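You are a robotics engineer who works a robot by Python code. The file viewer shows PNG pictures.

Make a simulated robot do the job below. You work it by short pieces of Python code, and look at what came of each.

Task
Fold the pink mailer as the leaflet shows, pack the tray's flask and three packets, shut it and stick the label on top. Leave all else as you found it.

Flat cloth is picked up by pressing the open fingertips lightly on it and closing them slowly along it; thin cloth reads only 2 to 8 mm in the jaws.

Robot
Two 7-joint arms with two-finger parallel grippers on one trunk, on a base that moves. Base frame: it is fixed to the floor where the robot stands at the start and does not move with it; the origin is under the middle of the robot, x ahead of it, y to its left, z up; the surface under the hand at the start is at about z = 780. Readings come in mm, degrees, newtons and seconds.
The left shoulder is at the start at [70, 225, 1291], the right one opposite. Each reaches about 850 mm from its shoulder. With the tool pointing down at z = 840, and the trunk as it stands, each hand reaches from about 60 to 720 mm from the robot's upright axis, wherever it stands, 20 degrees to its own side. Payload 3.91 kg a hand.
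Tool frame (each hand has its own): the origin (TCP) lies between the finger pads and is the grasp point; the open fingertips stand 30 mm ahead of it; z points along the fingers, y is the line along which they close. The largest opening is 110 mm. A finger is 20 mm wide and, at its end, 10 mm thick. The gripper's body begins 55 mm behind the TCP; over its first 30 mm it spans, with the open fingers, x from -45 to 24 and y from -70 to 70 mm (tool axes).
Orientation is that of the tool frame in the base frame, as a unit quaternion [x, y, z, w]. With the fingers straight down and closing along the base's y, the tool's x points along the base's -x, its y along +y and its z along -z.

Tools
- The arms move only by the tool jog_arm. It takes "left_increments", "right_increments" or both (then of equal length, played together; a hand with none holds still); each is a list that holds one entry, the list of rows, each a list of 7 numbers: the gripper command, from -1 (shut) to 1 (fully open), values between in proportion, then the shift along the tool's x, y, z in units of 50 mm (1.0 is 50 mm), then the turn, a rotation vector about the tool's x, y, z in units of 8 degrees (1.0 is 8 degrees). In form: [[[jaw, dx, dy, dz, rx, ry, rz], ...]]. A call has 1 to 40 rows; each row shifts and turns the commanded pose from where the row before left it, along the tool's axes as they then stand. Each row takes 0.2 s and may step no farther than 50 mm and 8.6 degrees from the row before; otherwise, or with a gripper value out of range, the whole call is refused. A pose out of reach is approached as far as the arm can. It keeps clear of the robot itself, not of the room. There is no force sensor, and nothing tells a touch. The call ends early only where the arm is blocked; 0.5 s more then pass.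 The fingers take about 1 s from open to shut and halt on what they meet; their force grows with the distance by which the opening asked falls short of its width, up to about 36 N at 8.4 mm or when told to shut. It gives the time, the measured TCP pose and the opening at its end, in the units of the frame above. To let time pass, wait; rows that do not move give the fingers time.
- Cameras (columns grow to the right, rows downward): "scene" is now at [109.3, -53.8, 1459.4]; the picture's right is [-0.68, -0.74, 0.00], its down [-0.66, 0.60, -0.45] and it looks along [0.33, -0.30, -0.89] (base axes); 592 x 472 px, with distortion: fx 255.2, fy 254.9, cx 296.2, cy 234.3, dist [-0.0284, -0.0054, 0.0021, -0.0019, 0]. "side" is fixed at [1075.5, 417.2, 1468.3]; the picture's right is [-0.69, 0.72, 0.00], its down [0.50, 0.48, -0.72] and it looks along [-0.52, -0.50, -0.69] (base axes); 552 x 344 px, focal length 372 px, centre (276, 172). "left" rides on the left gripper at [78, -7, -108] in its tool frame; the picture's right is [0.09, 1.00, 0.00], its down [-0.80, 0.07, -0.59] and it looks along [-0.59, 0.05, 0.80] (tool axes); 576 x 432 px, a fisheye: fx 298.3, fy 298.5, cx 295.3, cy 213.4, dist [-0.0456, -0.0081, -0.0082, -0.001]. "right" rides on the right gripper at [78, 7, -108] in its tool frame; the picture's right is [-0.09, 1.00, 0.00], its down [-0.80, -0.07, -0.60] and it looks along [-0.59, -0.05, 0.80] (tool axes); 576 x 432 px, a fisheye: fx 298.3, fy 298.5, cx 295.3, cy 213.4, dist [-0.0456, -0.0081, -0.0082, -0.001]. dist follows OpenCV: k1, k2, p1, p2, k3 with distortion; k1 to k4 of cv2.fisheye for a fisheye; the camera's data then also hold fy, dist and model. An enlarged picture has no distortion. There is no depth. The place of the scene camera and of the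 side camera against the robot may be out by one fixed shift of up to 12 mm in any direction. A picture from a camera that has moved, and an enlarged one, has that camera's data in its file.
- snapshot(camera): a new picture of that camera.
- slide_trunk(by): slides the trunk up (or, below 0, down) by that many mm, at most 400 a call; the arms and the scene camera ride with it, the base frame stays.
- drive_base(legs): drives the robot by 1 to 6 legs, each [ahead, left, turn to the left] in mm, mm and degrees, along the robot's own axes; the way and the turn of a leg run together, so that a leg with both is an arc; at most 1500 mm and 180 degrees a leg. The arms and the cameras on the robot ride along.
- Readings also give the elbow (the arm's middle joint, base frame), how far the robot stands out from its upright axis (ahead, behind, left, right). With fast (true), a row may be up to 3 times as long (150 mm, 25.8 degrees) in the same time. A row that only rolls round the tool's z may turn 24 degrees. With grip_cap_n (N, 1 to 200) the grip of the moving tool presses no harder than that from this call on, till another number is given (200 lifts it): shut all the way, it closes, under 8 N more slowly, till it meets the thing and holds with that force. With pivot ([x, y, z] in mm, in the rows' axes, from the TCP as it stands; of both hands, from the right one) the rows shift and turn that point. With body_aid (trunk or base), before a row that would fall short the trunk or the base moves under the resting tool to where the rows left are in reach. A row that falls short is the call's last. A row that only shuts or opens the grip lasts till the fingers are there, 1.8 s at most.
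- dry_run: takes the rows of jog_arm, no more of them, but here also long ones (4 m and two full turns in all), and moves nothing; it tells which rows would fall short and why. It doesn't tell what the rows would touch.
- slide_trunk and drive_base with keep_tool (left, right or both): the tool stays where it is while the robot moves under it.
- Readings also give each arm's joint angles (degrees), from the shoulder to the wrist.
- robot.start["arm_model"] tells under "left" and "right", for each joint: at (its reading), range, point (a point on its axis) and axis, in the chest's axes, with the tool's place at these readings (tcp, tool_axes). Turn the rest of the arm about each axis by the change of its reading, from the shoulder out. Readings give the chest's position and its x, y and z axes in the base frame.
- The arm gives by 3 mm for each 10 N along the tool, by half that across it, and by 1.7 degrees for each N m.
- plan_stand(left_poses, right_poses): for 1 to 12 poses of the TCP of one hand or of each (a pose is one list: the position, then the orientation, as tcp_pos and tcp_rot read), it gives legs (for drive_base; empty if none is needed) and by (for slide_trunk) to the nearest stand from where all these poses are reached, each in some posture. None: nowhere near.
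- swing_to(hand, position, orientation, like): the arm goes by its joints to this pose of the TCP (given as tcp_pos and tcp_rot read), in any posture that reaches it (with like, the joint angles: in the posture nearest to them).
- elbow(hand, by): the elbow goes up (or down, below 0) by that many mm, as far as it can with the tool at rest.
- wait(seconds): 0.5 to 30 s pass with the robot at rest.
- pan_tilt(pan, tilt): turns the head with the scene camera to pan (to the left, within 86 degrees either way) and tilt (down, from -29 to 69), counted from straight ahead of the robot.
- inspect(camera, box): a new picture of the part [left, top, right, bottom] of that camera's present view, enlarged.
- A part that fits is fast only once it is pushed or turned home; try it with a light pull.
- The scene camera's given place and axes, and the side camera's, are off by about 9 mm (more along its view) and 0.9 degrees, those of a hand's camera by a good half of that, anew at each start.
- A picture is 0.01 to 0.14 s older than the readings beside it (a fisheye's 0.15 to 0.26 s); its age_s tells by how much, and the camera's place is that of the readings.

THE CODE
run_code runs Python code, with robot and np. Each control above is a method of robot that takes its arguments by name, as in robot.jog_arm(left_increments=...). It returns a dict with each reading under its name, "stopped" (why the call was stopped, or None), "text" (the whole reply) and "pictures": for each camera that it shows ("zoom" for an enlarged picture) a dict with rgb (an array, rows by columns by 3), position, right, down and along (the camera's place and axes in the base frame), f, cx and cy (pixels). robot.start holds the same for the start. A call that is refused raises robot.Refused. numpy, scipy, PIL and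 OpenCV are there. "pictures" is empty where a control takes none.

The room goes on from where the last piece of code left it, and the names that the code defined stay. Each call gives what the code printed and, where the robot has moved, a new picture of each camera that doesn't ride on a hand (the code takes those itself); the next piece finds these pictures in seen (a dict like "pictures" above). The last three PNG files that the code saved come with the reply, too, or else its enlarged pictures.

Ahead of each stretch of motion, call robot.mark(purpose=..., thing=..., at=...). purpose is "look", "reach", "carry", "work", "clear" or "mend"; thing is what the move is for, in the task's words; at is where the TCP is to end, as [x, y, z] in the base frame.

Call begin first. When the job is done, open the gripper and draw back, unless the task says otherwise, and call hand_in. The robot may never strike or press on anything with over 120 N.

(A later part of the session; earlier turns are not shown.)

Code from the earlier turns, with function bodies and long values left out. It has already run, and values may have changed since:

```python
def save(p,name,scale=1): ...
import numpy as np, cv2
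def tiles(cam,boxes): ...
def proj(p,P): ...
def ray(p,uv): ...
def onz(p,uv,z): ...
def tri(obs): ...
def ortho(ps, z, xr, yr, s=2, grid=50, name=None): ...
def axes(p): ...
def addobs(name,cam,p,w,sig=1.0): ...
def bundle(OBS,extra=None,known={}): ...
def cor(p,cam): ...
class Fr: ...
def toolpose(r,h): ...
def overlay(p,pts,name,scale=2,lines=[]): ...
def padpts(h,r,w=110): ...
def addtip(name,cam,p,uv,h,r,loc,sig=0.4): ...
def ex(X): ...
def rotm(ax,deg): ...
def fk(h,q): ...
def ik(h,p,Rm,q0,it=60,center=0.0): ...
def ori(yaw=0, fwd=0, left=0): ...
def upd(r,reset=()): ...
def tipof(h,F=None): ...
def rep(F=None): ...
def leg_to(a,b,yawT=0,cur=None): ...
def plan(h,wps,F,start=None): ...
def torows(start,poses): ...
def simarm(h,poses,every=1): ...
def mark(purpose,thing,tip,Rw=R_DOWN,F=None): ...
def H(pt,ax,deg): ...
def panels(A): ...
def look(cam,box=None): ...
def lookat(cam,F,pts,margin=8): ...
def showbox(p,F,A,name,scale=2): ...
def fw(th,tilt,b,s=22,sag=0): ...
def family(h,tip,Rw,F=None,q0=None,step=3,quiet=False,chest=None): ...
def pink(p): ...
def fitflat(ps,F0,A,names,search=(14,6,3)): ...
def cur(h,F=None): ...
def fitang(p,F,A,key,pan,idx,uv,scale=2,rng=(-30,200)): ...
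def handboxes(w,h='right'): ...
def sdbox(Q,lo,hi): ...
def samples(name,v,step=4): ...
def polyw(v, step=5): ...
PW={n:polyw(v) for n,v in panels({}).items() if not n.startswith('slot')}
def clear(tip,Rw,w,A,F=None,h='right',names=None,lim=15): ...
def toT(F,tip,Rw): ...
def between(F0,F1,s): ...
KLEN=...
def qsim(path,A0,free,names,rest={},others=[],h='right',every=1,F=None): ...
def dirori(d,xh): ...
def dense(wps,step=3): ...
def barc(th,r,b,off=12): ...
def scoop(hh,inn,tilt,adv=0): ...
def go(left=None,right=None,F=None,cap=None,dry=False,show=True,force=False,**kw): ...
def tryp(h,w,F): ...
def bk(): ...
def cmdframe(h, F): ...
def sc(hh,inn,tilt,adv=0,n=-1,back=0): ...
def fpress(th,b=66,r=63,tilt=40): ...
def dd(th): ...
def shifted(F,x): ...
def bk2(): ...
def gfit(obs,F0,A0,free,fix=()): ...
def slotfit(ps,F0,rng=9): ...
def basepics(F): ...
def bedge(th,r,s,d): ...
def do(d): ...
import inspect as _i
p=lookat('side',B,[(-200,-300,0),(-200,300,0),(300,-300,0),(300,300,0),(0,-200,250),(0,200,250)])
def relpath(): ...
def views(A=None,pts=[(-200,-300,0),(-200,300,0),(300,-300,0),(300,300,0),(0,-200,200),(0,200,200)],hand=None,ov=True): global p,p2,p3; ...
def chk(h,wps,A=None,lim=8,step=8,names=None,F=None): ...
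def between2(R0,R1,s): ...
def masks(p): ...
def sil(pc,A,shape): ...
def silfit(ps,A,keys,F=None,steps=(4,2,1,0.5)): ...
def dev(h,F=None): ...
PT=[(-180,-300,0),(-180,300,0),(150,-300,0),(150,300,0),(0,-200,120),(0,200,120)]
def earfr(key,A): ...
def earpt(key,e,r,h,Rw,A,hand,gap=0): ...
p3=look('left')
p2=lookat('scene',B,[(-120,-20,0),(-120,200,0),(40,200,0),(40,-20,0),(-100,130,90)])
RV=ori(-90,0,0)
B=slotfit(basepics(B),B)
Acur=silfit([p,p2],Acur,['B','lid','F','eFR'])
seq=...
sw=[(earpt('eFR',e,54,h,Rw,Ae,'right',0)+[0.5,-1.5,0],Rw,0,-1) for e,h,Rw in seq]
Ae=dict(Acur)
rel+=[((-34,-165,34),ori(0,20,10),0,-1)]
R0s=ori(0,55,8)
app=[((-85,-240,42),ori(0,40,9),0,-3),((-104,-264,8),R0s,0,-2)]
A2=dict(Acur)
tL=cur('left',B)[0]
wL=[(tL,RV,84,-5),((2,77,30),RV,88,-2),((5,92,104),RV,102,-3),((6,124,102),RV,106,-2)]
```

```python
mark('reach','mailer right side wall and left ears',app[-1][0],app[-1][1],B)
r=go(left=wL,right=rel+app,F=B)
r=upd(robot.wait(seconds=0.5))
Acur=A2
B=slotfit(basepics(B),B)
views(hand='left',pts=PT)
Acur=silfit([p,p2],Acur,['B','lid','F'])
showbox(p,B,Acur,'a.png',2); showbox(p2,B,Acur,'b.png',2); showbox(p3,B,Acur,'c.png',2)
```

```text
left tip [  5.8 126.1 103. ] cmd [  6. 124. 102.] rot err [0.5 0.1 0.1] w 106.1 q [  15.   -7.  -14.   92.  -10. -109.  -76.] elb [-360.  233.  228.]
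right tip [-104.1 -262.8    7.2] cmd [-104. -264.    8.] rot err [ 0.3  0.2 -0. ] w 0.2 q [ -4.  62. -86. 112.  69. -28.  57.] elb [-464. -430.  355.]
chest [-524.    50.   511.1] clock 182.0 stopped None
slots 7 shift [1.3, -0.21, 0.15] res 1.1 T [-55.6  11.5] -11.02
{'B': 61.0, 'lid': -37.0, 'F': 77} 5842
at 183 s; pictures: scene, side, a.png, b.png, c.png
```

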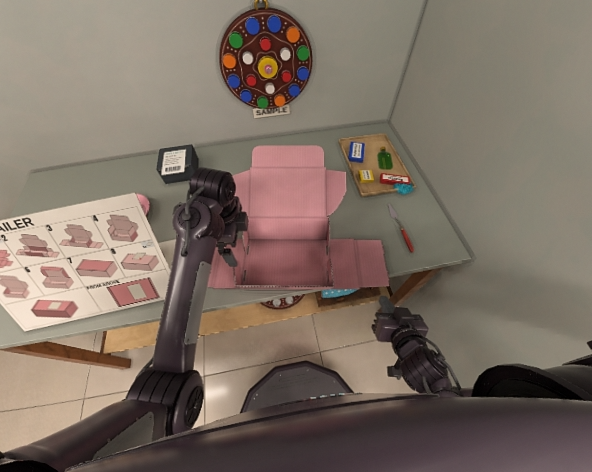

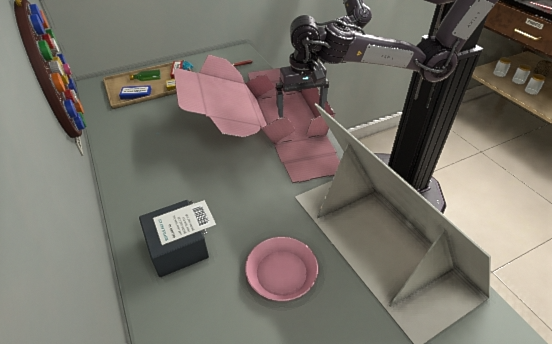

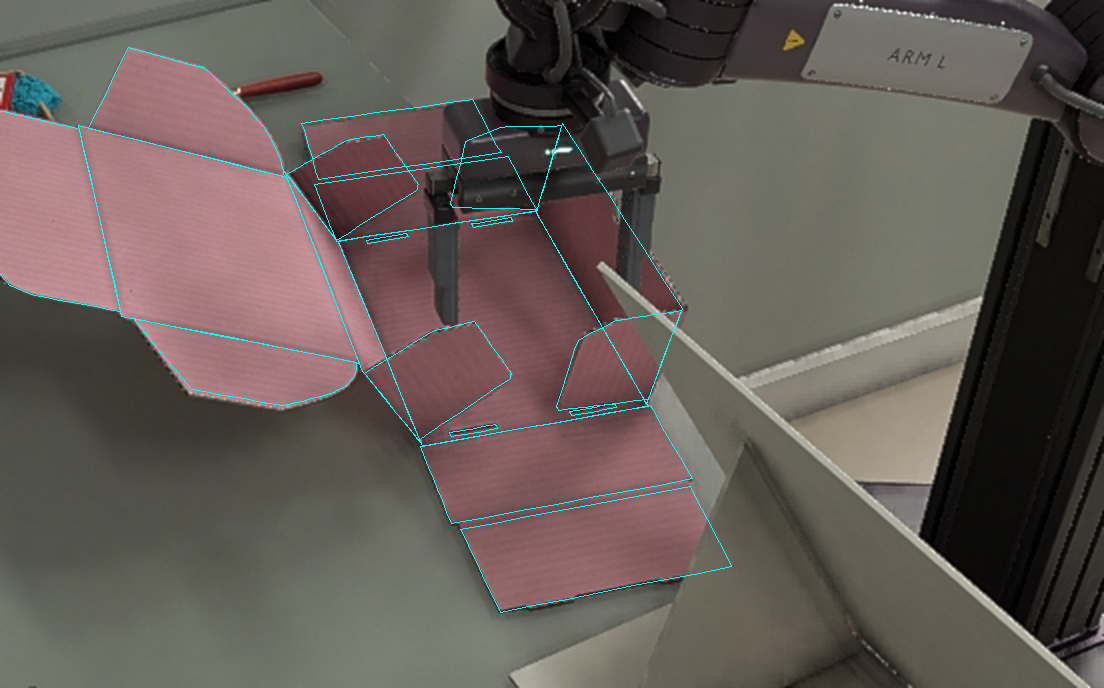

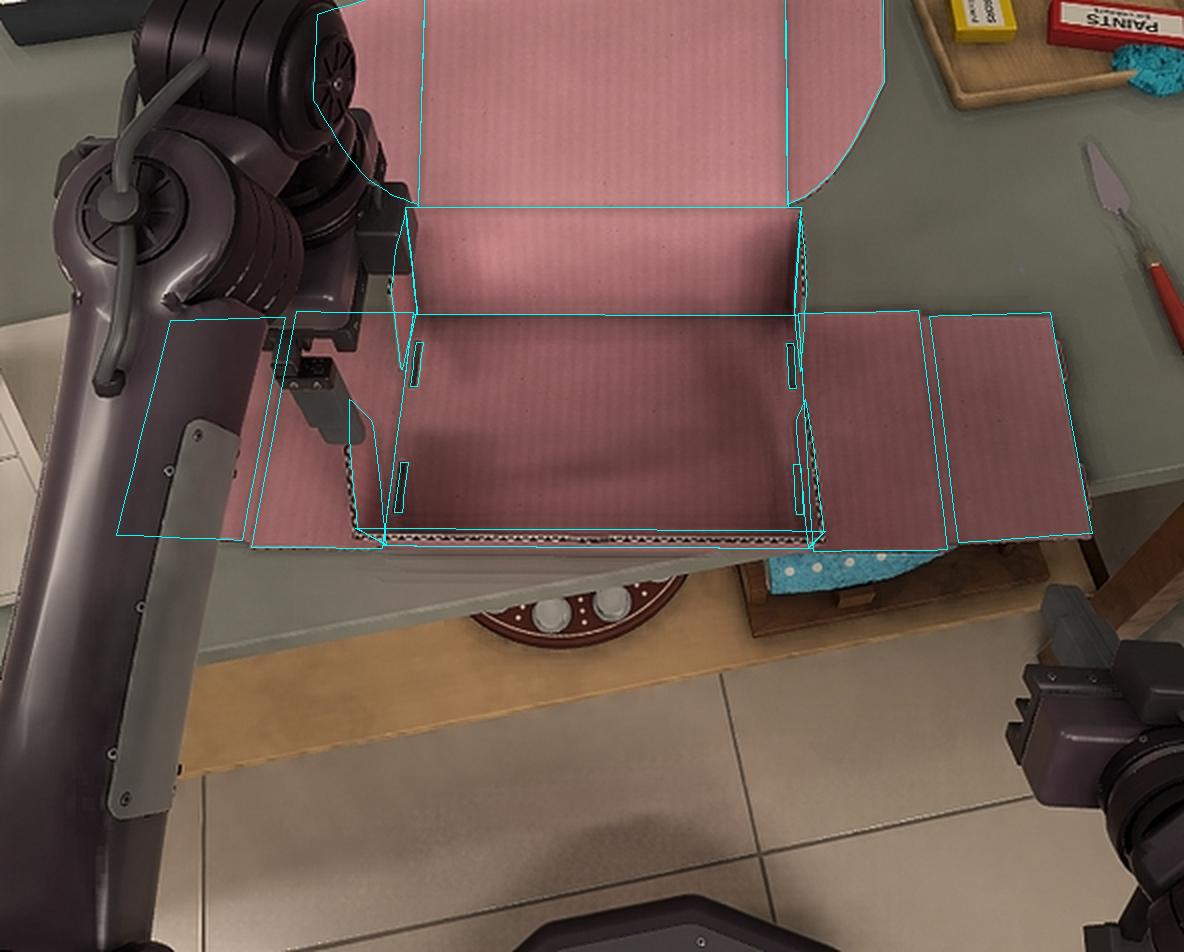

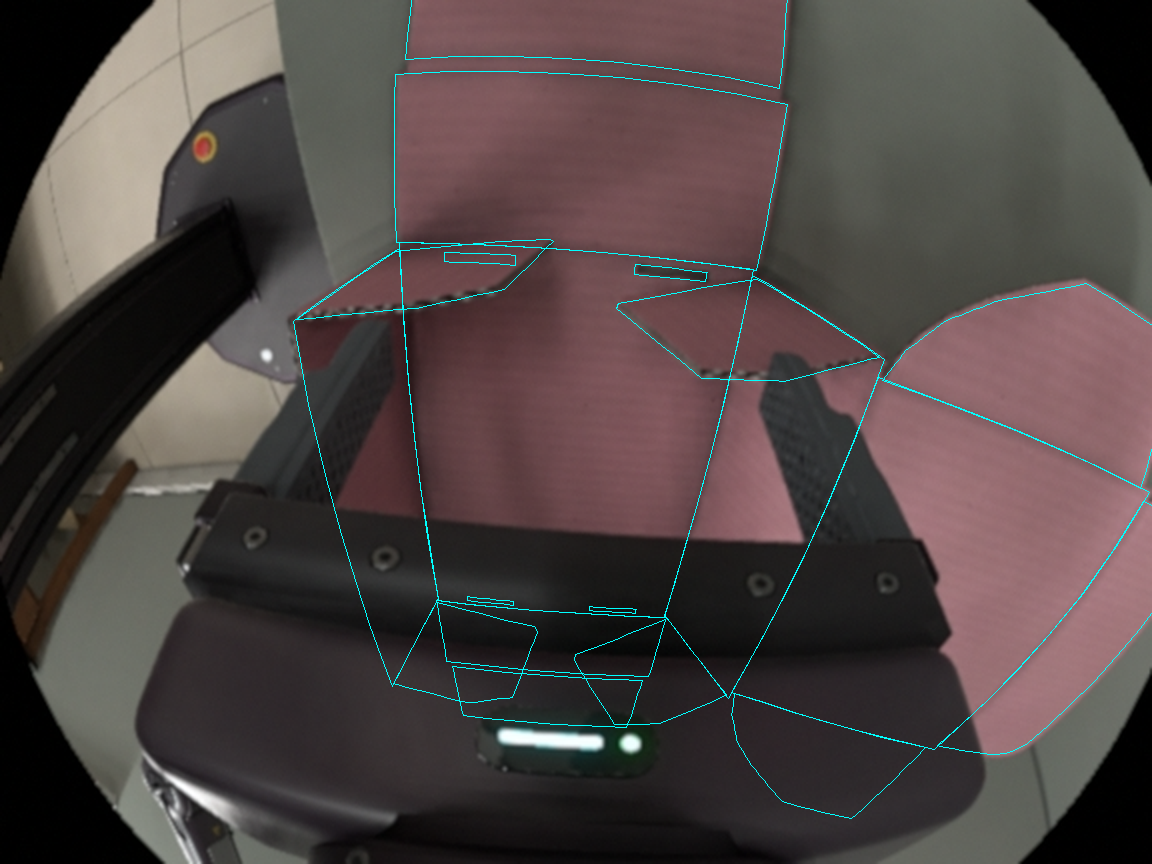

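```python
Acur.update(F=75.5,B=61,eFL=78.5,eBL=92,eFR=93,eBR=91.5)
def earP(key,th,e,r=54,h=70):
    hp,u,eo,ni=earfr(key,{key[1]:th}); t=np.radians(e); return hp+h*u+r*(np.cos(t)*eo+np.sin(t)*ni)
def twoear(tF,eF,tB,eB,dz,bias=0):
    f=earP('eFL',tF,eF); b=earP('eBL',tB,eB); z=max(earP('eFL',tF,eF,50,72)[2],earP('eBL',tB,eB,50,72)[2])
    d=b-f; yaw=np.degrees(np.arctan2(d[1],d[0])); c=(f+b)/2
    return np.array([c[0],c[1]-2+bias,z+dz]),ori(-90+yaw,0,0),np.hypot(d[0],d[1])-10
S=[(75.5,78.5,61,92,3,1),(75.5,78.5,61,92,-2,1),(75.5,78.5,68,92,-3,1),(76,78.5,76,92,-3,1),(81,85,81,95,-3,0),(86,94,86,100,-3.5,0),(90,103,90,106,-4,0)]
wL=[twoear(*s)+(-2 if i>1 else -1,) for i,s in enumerate(S)]
for w_ in wL: print(w_[0].round(1),round(w_[2],1))
mark('work','mailer left ears (stand the walls upright)',wL[-1][0],wL[-1][1],B)
r=go(left=wL,F=B)
r=upd(robot.wait(seconds=0.5)); rep(B)
Acur.update(F=90,B=90,eFL=103,eBL=106)
views(hand='left',pts=PT); showbox(p3,B,Acur,'c.png',2)
```

```text
[ 10.2 126.4  91.2] 101.8
[ 10.2 126.4  86.2] 101.8
[  4.9 126.4  83.5] 91.3
[ -0.5 126.4  80. ] 79.1
[  0.  121.   76.9] 64.2
[  0.3 114.4  72.8] 51.2
[  0.4 107.5  69. ] 43.5
left tip [  0.5 109.4  74.2] cmd [  0.4 107.5  69. ] rot err [ 0.2 -0.5 -0.4] w 42.2 q [  13.   -7.  -16.   90.  -12. -104.  -76.] elb [-373.  238.  225.]
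right tip [-106.2 -262.2    7.3] cmd [-106.  -263.5    8. ] rot err [ 0.3  0.2 -0. ] w 0.2 q [ -4.  62. -86. 112.  69. -28.  57.] elb [-463. -427.  353.]
chest [-525.6   49.7  511.9] clock 185.2 stopped None
left tip [  0.6 109.5  74.1] cmd [  0.4 107.5  69. ] rot err [ 0.3 -0.6 -0.4] w 42.2 q [  13.   -7.  -16.   90.  -12. -104.  -76.] elb [-373.  238.  225.]
right tip [-106.1 -262.1    7.3] cmd [-106.  -263.5    8. ] rot err [ 0.3  0.2 -0. ] w 0.2 q [ -4.  62. -86. 112.  69. -28.  57.] elb [-463. -427.  353.]
chest [-525.6   49.6  511.9] clock 185.7 stopped None
at 186 s; pictures: scene, side, a.png, b.png, c.png
```

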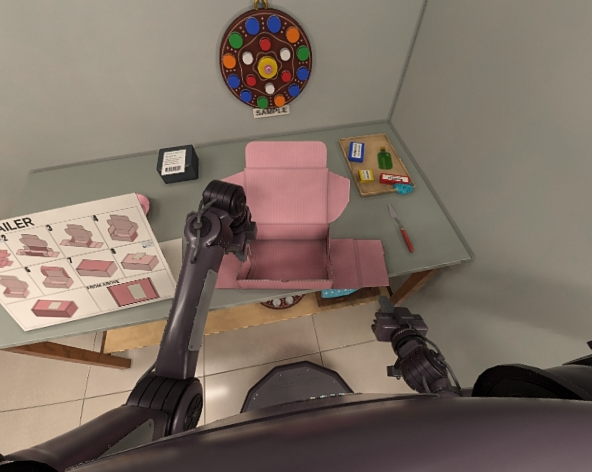

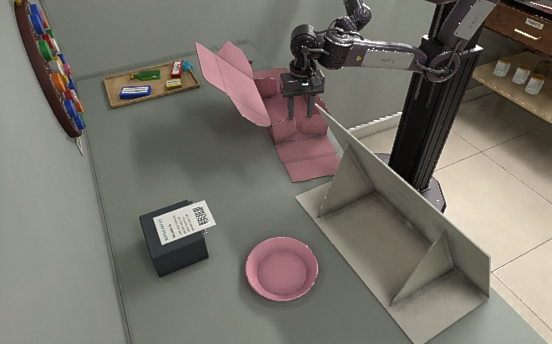

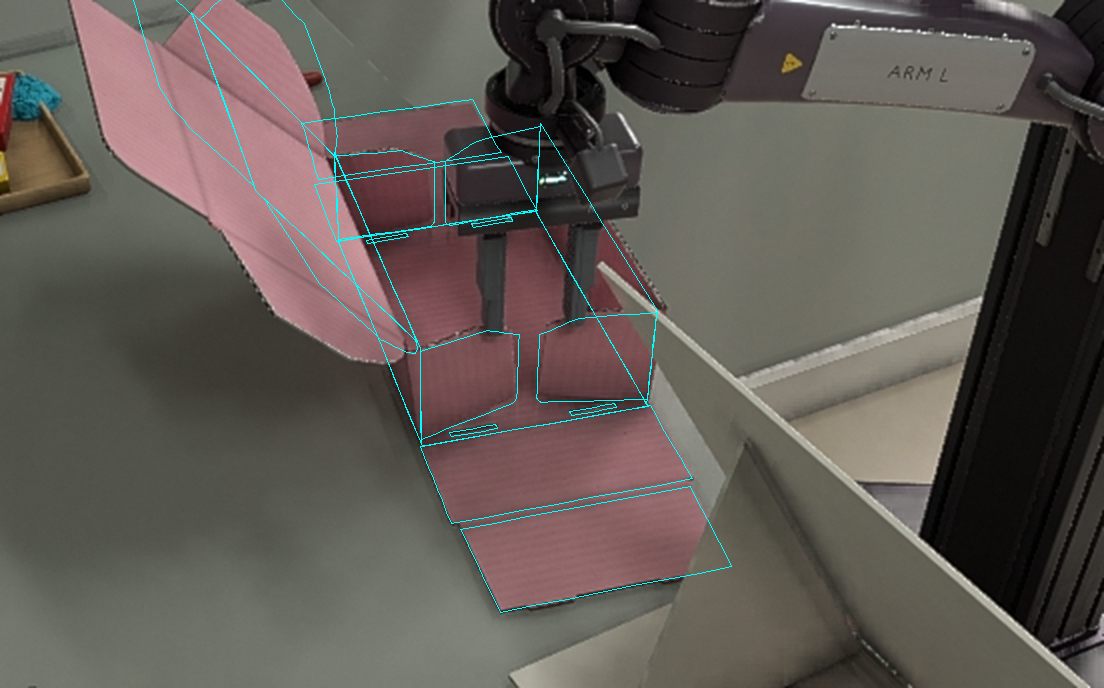

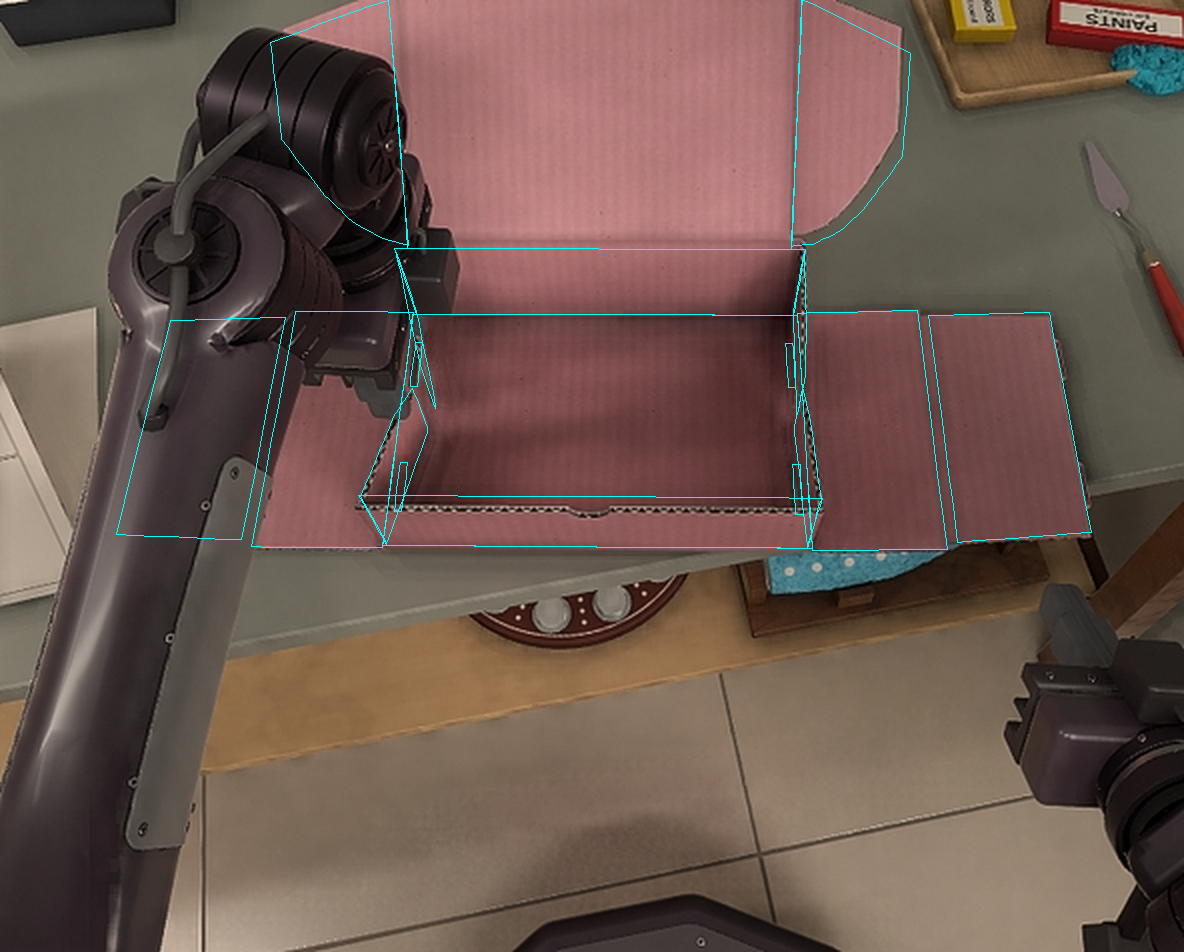

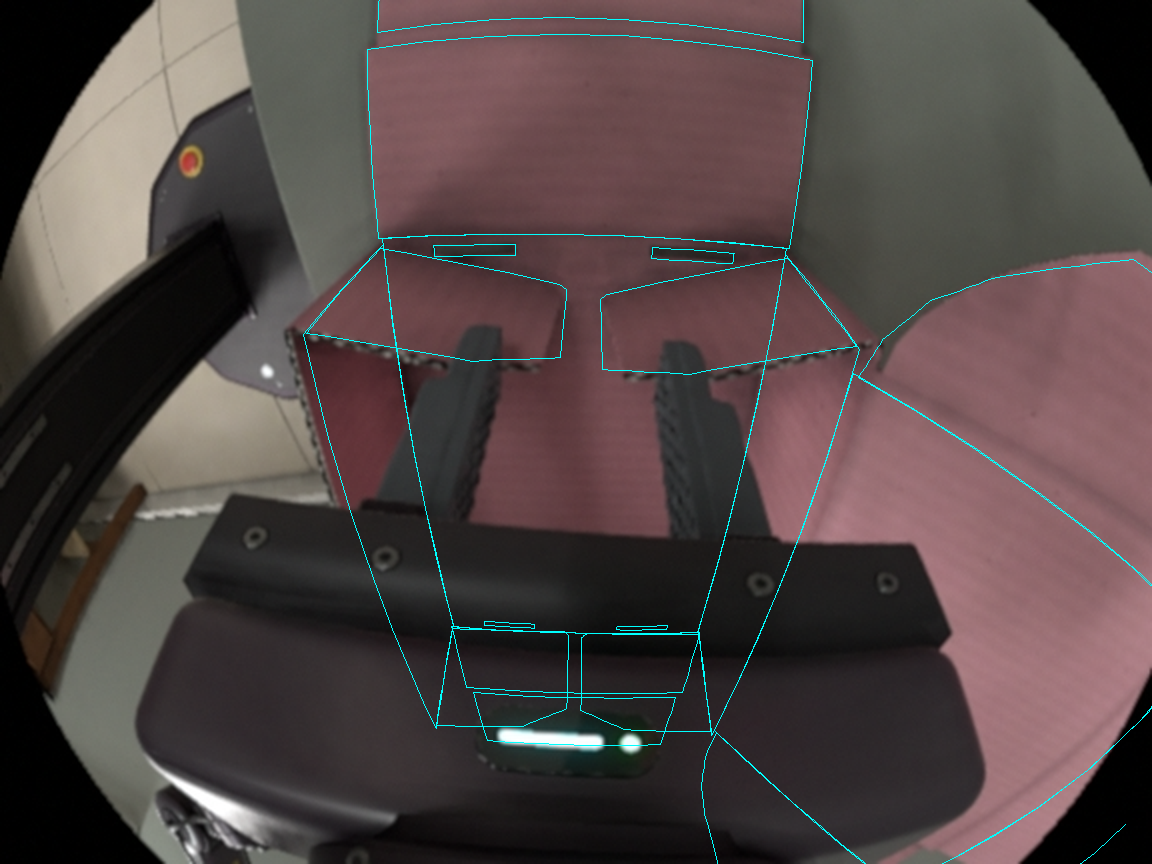

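```python
RE=cur('left',B)[1]
wL=[((0.8,104,65),RV,33,-2),((0.8,101,60.5),RV,25,-2),((0.8,100,55),RV,25,-2)]
r=go(left=wL,F=B,show=False)
r=upd(robot.wait(seconds=0.5)); rep(B)
Acur.update(F=92,B=92,eFL=112,eBL=113)
B=slotfit(basepics(B),B)
views(hand='left',pts=PT); Acur=silfit([p,p2],Acur,['B','lid'])
showbox(p,B,Acur,'a.png',2); showbox(p2,B,Acur,'b.png',2); showbox(p3,B,Acur,'c.png',2)
```

```text
left tip [  0.6 101.5  65.4] cmd [  0.8 100.   55. ] rot err [ 0.3 -0.3 -0.4] w 25.3 q [  14.   -7.  -18.   88.  -10. -102.  -73.] elb [-367.  237.  228.]
right tip [-106.8 -261.7    7.8] cmd [-106.  -263.5    8. ] rot err [ 0.4  0.1 -0.2] w 0.2 q [ -4.  62. -86. 112.  68. -28.  57.] elb [-463. -427.  353.]
chest [-527.    50.   510.5] clock 187.9 stopped None
slots 2 shift [-0.5, -0.5, -0.0] res 0.3 T [-56.2  11.1] -11.02
{'B': 91.0, 'lid': -39.5} 4732
at 188 s; pictures: scene, side, a.png, b.png, c.png
```

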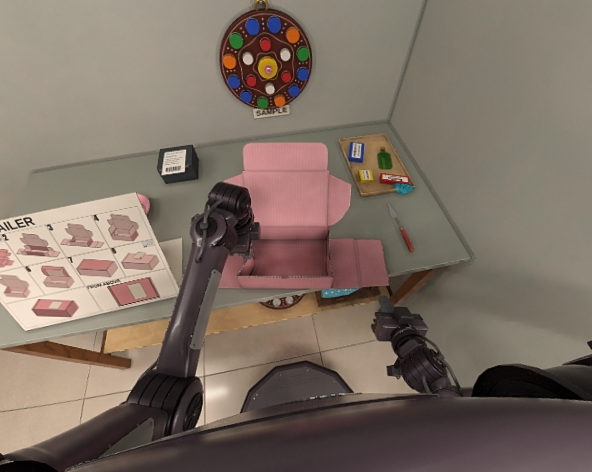

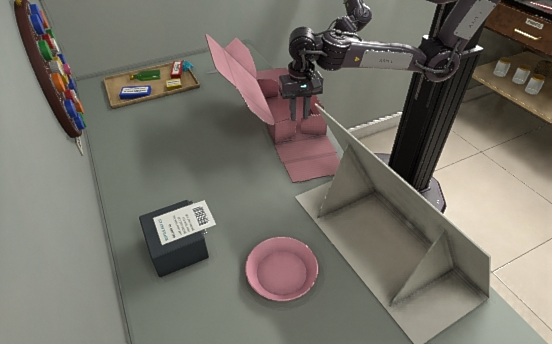

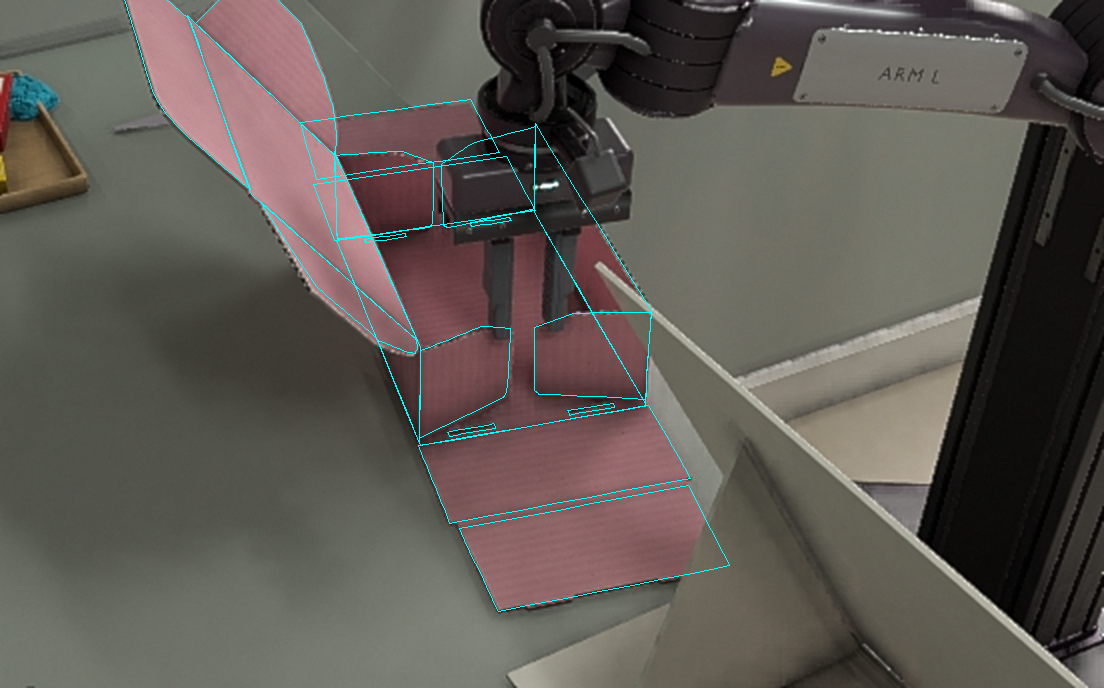

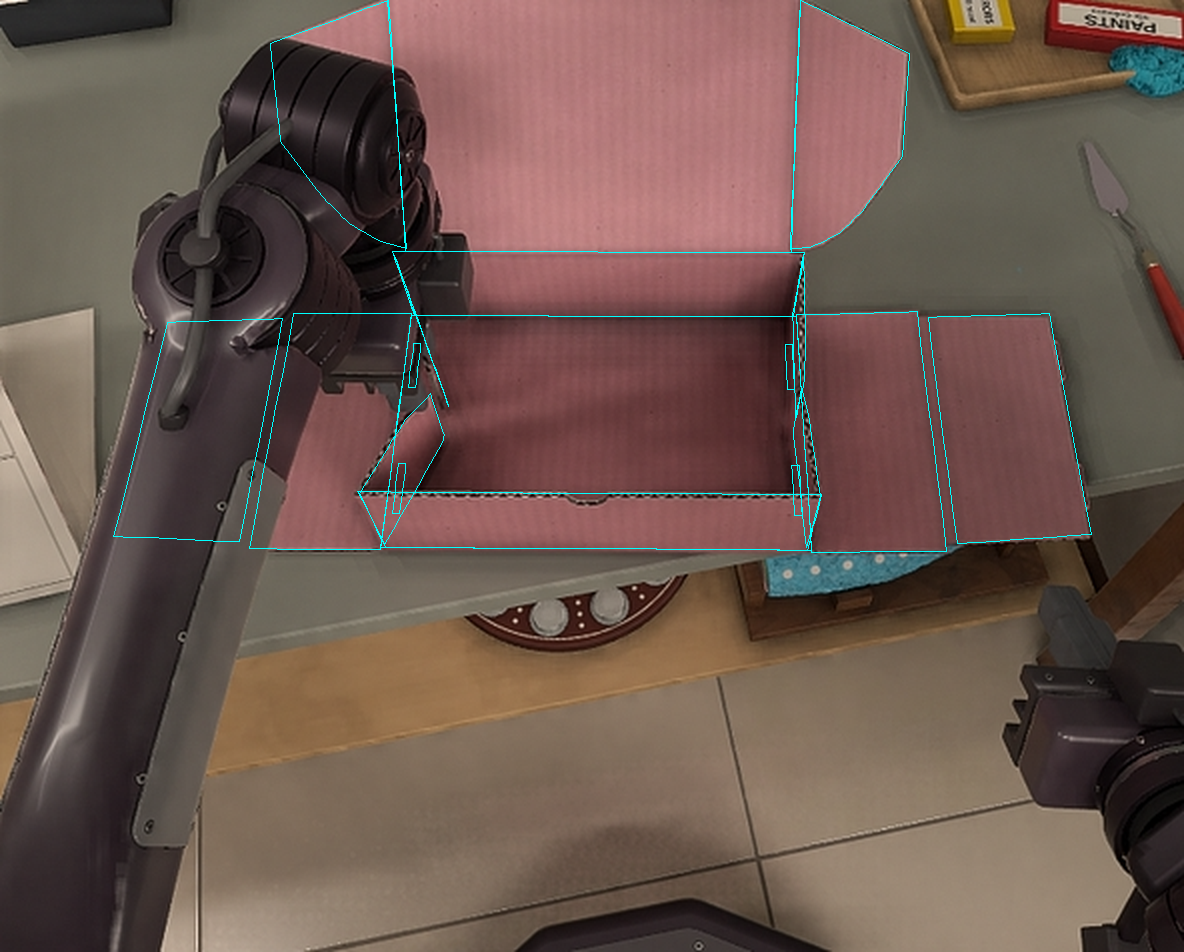

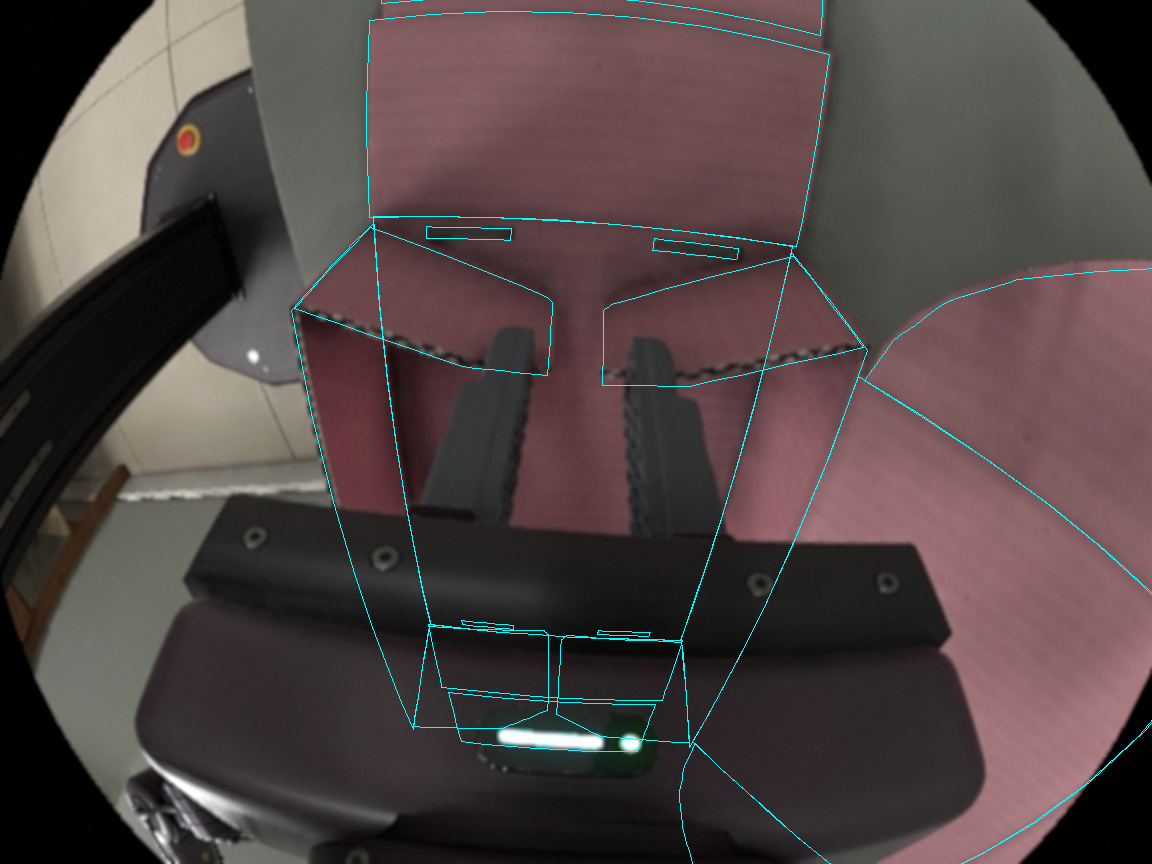

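```python
Acur.update(F=91.5,B=91.5,oR=1.5,iR=2)
def sidepose(c,th,ph,a,ri,f,lam,wmax,hand=None,gap=0):
    """hand pose whose inner finger touches the inner wall at ri and whose outer finger backs the outer wall (or stops at wmax)"""
    s=1 if c=='L' else -1; hand=hand or('left' if s>0 else 'right'); Rw=ori(0,f,-s*lam)
    A={'o'+c:th,'i'+c:ph}; P=panels(A); I=P['i'+c]; root=(I[0]+I[3])/2; d=(I[1]+I[2])/2-root; d/=np.linalg.norm(d)
    ps=np.radians(th+ph); no=np.array([0,s*np.sin(ps),-np.cos(ps)]); yin=-s*Rw[:,1]; k='+' if s<0 else '-'; k2='-' if s<0 else '+'
    pi=PW['i'+c]@I; po=PW['o'+c]@P['o'+c]
    def dist(pts,tip,w,keys):
        hb=handboxes(w,hand); Q=(pts-(tip-30*Rw[:,2]))@Rw; return min(sdbox(Q,*hb[x]).min() for x in keys)-1.25
    for o in np.arange(50,-10,-0.25):
        ft=root+ri*d+o*no; ft[0]=a; tip=ft-5*yin
        if dist(pi,tip,0,['tip'+k,'fin'+k])<=gap: break
    for w in np.arange(wmax,-0.1,-0.5):
        tip=ft-(5+w/2)*yin
        if wmax<30 or dist(po,tip,w,['tip'+k2,'fin'+k2])<=gap: break
        if w==wmax and th<85: break
    return tip,Rw,w
SEQ=[(5,3,-60,50,54,10,0),(13,8,-58,50,50,15,0),(23,17,-56,50,45,22,0),(34,28,-53,50,38,29,10),(46,40,-49,50,31,35,28),(58,52,-44,50,24,40,50),(70,65,-39,50,18,43,72),(81,80,-34,50,13,44,82),(89,97,-30,50,10,41,90),(90,113,-28,50,8,34,90),(90,128,-27,50,7,27,90),(90,143,-26,50,6,19,90),(90,157,-25,50,5,12,90),(90,168,-25,50,5,6,90)]
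SP=[sidepose('R',*s) for s in SEQ]
for s,w_ in zip(SEQ,SP):
    A2=dict(Acur); A2.update(oR=s[0],iR=s[1]); print(s[:2],w_[0].round(1),w_[2],clear(*w_,A2,B,'right',None,8))
ins=[((-63,-264,-23),R0s,0,-3)]
_=go(right=ins+[w_+(-2,) for w_ in SP],F=B,dry=True)
_=qsim(dense([cur('right',B)]+[ins[0][:3]]+SP,4),Acur,['oR','iR'],['oR','iR'],rest={},every=5)
```

```text
(5, 3) [ -60.  -267.8  -11.7] 0.0 {'iR': '-0 fin+', 'z': '-31 cam'}
(13, 8) [ -58.  -269.6    9.9] 0.0 {'iR': '-0 fin+', 'z': '-0 tip-'}
(23, 17) [ -56.  -261.9   45.8] 0.0 {'iR': '-0 fin+'}
(34, 28) [ -53.  -236.3   83.4] 10.0 {'iR': '-0 fin+'}
(46, 40) [ -49.  -209.5  101.1] 28.0 {'iR': '-0 tip+'}
(58, 52) [ -44.  -179.7  103.1] 50.0 {'iR': '-0 tip+'}
(70, 65) [ -39.  -148.7   90.6] 72.0 {'iR': '-0 tip+'}
(81, 80) [ -34.  -122.    71.5] 82.0 {'iR': '-0 tip+'}
(89, 97) [ -30.  -102.3   57. ] 69.5 {'eFR': '5 tip-', 'oR': '-0 tip-', 'iR': '-0 tip+'}
(90, 113) [ -28.  -101.9   47.9] 61.5 {'eFR': '5 tip-', 'oR': '-0 tip-', 'iR': '-0 tip+'}
(90, 128) [ -27.  -104.5   41.3] 51.5 {'eFR': '5 tip-', 'oR': '-0 tip-', 'iR': '-0 tip+'}
(90, 143) [ -26.  -108.6   36.1] 40.0 {'eFR': '5 tip-', 'oR': '-0 tip-', 'iR': '-0 tip+'}
(90, 157) [ -25.  -113.2   32.2] 28.0 {'eFR': '5 tip-', 'oR': '-0 tip-', 'iR': '-0 tip+'}
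(90, 168) [ -25.  -117.7   30. ] 19.0 {'eFR': '5 tip-', 'oR': '-0 tip-', 'iR': '-0 tip+'}
31 rows; every row is in reach
right max ik err 0.0 end q [ 46.  44. -71. 100. -72. -33. 145.] elb [-289. -367.  359.]
0 [-102. -263.    6.] {'oR': 0, 'iR': 0} []
5 [ -87. -263.   -5.] {'oR': 0, 'iR': 0} []
10 [ -72. -264.  -16.] {'oR': 0, 'iR': 0} []
15 [ -62. -266.  -17.] {'oR': 2, 'iR': 2} ['iR:tip+ 0.2N']
20 [ -59. -269.   -1.] {'oR': 7, 'iR': 7} ['iR:fin+ 9.8N', 'iR:tip+ 4.4N']
25 [ -58. -268.   17.] {'oR': 14, 'iR': 13} ['iR:fin+ 0.9N']
30 [ -57. -264.   35.] {'oR': 18, 'iR': 20} ['iR:fin+ 0.8N']
35 [ -56. -258.   52.] {'oR': 21, 'iR': 27} ['iR:fin+ 0.9N']
40 [ -54. -247.   68.] {'oR': 0, 'iR': 6} []
45 [ -53. -236.   83.] {'oR': 0, 'iR': 0} []
50 [ -51. -221.   93.] {'oR': 0, 'iR': 0} []
55 [ -48. -206.  101.] {'oR': 0, 'iR': 0} []
60 [ -45. -187.  103.] {'oR': 0, 'iR': 0} []
65 [ -42. -169.   99.] {'oR': 0, 'iR': 0} []
70 [ -40. -152.   92.] {'oR': 0, 'iR': 0} []
75 [ -37. -137.   82.] {'oR': 0, 'iR': 0} []
80 [ -34. -122.   71.] {'oR': 0, 'iR': 0} []
85 [ -31. -108.   61.] {'oR': 0, 'iR': 0} []
90 [ -28. -102.   48.] {'oR': 0, 'iR': 0} []
95 [ -26. -107.   39.] {'oR': 0, 'iR': 0} []
100 [ -25. -112.   33.] {'oR': 0, 'iR': 0} []
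104 [ -25. -118.   30.] {'oR': 0, 'iR': 0} []
at 188 s; pictures: scene, side
```

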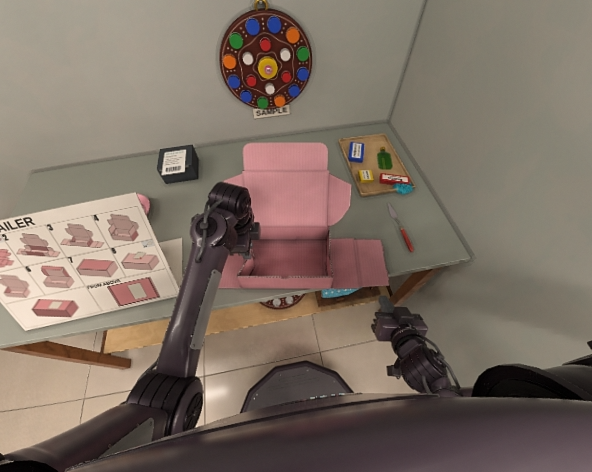

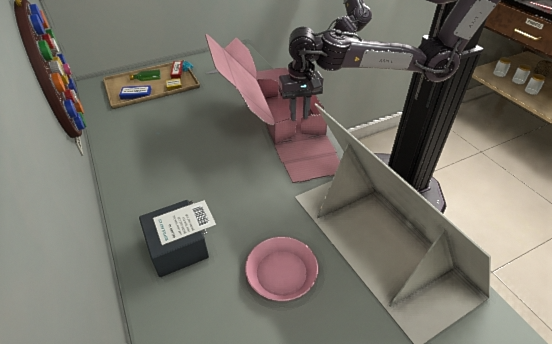

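```python
def contact(pose,A,n,hand):
    tip,Rw,w=pose; P=panels(A)[n]; pts=PW[n]@P; Q=(pts-(np.array(tip)-30*Rw[:,2]))@Rw
    D=np.min([sdbox(Q,*b) for k,b in handboxes(w,hand).items()],0); q=pts[D.argmin()]
    root=(P[0]+P[3])/2; return round(q[0]),round(np.linalg.norm((q-root)[1:]))
SEQ=[(5,3,-58,36,54,10,0),(13,9,-56,33,50,16,0),(23,19,-54,32,45,24,0),(34,31,-51,36,38,31,10),(46,43,-47,40,31,37,28),(58,55,-43,44,24,41,50),(70,67,-39,47,18,43,72),(81,81,-34,49,13,44,82),(89,97,-30,50,10,41,90),(90,113,-28,50,8,34,90),(90,128,-27,50,7,27,90),(90,143,-26,50,6,19,90),(90,157,-25,50,5,12,90),(90,168,-25,50,5,6,90)]
SP=[sidepose('R',*s) for s in SEQ]
for s,w_ in zip(SEQ,SP):
    A2=dict(Acur); A2.update(oR=s[0],iR=s[1]); print(s[:2],w_[0].round(1),w_[2],contact(w_,A2,'iR','right'))
ins=[((-61,-252,-24),R0s,0,-3)]
print(KLEN)
_=qsim(dense([cur('right',B)]+[ins[0][:3]]+SP,3),Acur,['oR','iR'],['oR','iR'],rest={},every=6)
```

```text
(5, 3) [ -58.  -254.2  -15.3] 0.0 (-75, 34)
(13, 9) [ -56.  -254.6    2.9] 0.0 (-75, 44)
(23, 19) [ -54.  -247.6   35.9] 0.0 (-74, 60)
(34, 31) [ -51.  -226.6   72.8] 10.0 (-74, 54)
(46, 43) [ -47.  -204.2   91.2] 28.0 (-57, 42)
(58, 55) [ -43.  -178.1   96.2] 50.0 (-53, 44)
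(70, 67) [ -39.  -149.5   87.3] 72.0 (-49, 49)
(81, 81) [ -34.  -122.5   70.3] 82.0 (-40, 44)
(89, 97) [ -30.  -102.3   57. ] 69.5 (-40, 49)
(90, 113) [ -28.  -101.9   47.9] 61.5 (-36, 49)
(90, 128) [ -27.  -104.5   41.3] 51.5 (-36, 49)
(90, 143) [ -26.  -108.6   36.1] 40.0 (-36, 49)
(90, 157) [ -25.  -113.2   32.2] 28.0 (-31, 49)
(90, 168) [ -25.  -117.7   30. ] 19.0 (-31, 49)
{'F': 247, 'B': 247, 'lid': 230, 'tuck': 220, 'wL': 145, 'wR': 100, 'eBR': 72, 'eBL': 72, 'eFR': 72, 'eFL': 72, 'oL': 160, 'oR': 160, 'iL': 76, 'iR': 76}
0 [-103. -262.    6.] {'oR': 0, 'iR': 0} []
6 [ -89. -259.   -4.] {'oR': 0, 'iR': 0} []
12 [ -75. -255.  -14.] {'oR': 0, 'iR': 0} []
18 [ -61. -252.  -24.] {'oR': 0, 'iR': 0} []
24 [ -57. -254.  -10.] {'oR': 7, 'iR': 6} ['iR:fin+ 0.6N']
30 [ -56. -254.    6.] {'oR': 13, 'iR': 11} ['iR:fin+ 0.7N']
36 [ -55. -251.   22.] {'oR': 18, 'iR': 18} ['iR:fin+ 0.9N']
42 [ -54. -246.   38.] {'oR': 22, 'iR': 24} ['iR:fin+ 0.9N']
48 [ -53. -238.   53.] {'oR': 26, 'iR': 30} ['iR:fin+ 1.0N']
54 [ -51. -229.   68.] {'oR': 7, 'iR': 11} []
60 [ -49. -218.   80.] {'oR': 0, 'iR': 0} []
66 [ -47. -204.   91.] {'oR': 0, 'iR': 0} []
72 [ -44. -187.   95.] {'oR': 0, 'iR': 0} []
78 [ -42. -170.   94.] {'oR': 0, 'iR': 0} []
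84 [ -40. -155.   89.] {'oR': 0, 'iR': 0} []
90 [ -37. -140.   81.] {'oR': 0, 'iR': 0} []
96 [ -34. -125.   72.] {'oR': 0, 'iR': 0} []
102 [ -32. -111.   63.] {'oR': 0, 'iR': 0} []
108 [ -29. -102.   52.] {'oR': 0, 'iR': 0} []
114 [ -27. -104.   41.] {'oR': 0, 'iR': 0} []
120 [ -26. -110.   35.] {'oR': 0, 'iR': 0} []
126 [ -25. -117.   31.] {'oR': 0, 'iR': 0} []
127 [ -25. -118.   30.] {'oR': 0, 'iR': 0} []
at 188 s; pictures: none, as the robot has not moved
```

```python
src=_i.getsource(qsim).replace('def qsim(path,A0,free,names,rest={},others=[],h=\'right\',every=1,F=None):','def qsim(path,A0,free,names,rest={},others=[],h=\'right\',every=1,F=None,stp=1.5,lim={}):').replace("x=minimize(E,x,method='L-BFGS-B',bounds=[(v-7,v+7) for v in x],options=dict(maxiter=40,eps=1e-3)).x","for _k in range(3): x=minimize(E,x,method='L-BFGS-B',bounds=[(max(v-stp,lim.get(k,(-999,999))[0]),min(v+stp,lim.get(k,(-999,999))[1])) for k,v in zip(free,x)],options=dict(maxiter=25,eps=1e-3)).x")
exec(src)
_=qsim(dense([ins[0][:3]]+SP,2.5),Acur,['oR','iR'],['oR','iR'],rest={},every=6,lim={'oR':(-1,91)})
```

```text
0 [ -60. -253.  -22.] {'oR': 1, 'iR': 1} ['iR:tip+ 0.2N']
6 [ -57. -254.   -9.] {'oR': 8, 'iR': 6} ['iR:fin+ 0.6N']
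12 [ -56. -254.    5.] {'oR': 13, 'iR': 11} ['iR:fin+ 0.7N']
18 [ -55. -251.   19.] {'oR': 18, 'iR': 15} ['iR:fin+ 1.0N']
24 [ -54. -248.   34.] {'oR': 22, 'iR': 20} ['iR:fin+ 1.1N']
30 [ -53. -242.   46.] {'oR': 25, 'iR': 26} ['iR:fin+ 1.0N']
36 [ -52. -235.   58.] {'oR': 27, 'iR': 32} ['iR:fin+ 1.0N']
42 [ -51. -228.   71.] {'oR': 33, 'iR': 31} ['iR:fin+ 1.4N']
48 [ -49. -217.   80.] {'oR': 42, 'iR': 29} ['iR:tip+ 1.9N']
54 [ -47. -206.   90.] {'oR': 46, 'iR': 36} ['iR:tip+ 16.9N']
60 [ -45. -192.   93.] {'oR': 53, 'iR': 47} ['iR:tip+ 3.8N']
66 [ -43. -178.   96.] {'oR': 65, 'iR': 40} ['iR:tip+ 2.7N']
72 [ -41. -165.   92.] {'oR': 70, 'iR': 47} ['iR:tip+ 4.0N']
78 [ -39. -152.   88.] {'oR': 78, 'iR': 49} ['iR:tip+ 3.4N']
84 [ -37. -139.   81.] {'oR': 85, 'iR': 51} ['iR:tip+ 3.2N']
90 [ -35. -127.   73.] {'oR': 91, 'iR': 57} ['iR:tip+ 8.3N']
96 [ -32. -114.   65.] {'oR': 91, 'iR': 78} ['iR:tip+ 6.2N']
102 [ -30. -102.   57.] {'oR': 90, 'iR': 91} ['iR:tip+ 17.1N']
108 [ -28. -103.   45.] {'oR': 91, 'iR': 84} ['iR:fin+ 24.5N', 'iR:tip+ 17.0N']
114 [ -26. -107.   38.] {'oR': 90, 'iR': 98} ['iR:fin+ 46.0N', 'oR:tip- 0.3N']
120 [ -25. -112.   33.] {'oR': 84, 'iR': 98} ['iR:fin+ 52.9N', 'oR:tip- 22.8N']
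125 [ -25. -118.   30.] {'oR': 83, 'iR': 90} ['iR:fin+ 61.1N', 'iR:fin- 2.0N', 'oR:fin- 37.9N', 'oR:tip- 33.4N']
at 188 s; pictures: none, as the robot has not moved
```

```python
oR_=np.array([0,-1.5,0.5])
ins=[((-96,-256,2),R0s,0,-1),((-61,-253,-24),R0s,0,-3)]
w1=ins+[(SP[i][0]+oR_,SP[i][1],SP[i][2],-2 if i else -1) for i in range(4)]
mark('work','mailer right side wall',w1[-1][0],w1[-1][1],B)
r=go(right=w1,F=B)
Acur.update(oR=34,iR=31)
PR=[(-130,-300,0),(-130,150,0),(110,-300,0),(110,150,0),(0,-200,170),(0,150,120)]
views(hand='right',pts=PR)
```

```text
left tip [  2.2 101.   66.1] cmd [  1.3 100.5  55. ] rot err [ 0.2 -0.6 -0.3] w 24.3 q [  14.   -7.  -18.   88.  -10. -102.  -73.] elb [-367.  237.  227.]
right tip [ -51.1 -226.8   74.8] cmd [ -51.  -228.1   73.3] rot err [ 0.1  0.5 -0.1] w 10.0 q [ 10.  87. -75. 126.  21. -20. 104.] elb [-446. -470.  476.]
chest [-526.2   50.9  511.1] clock 190.8 stopped None
at 191 s; pictures: scene, side, a.png, b.png, c.png
```

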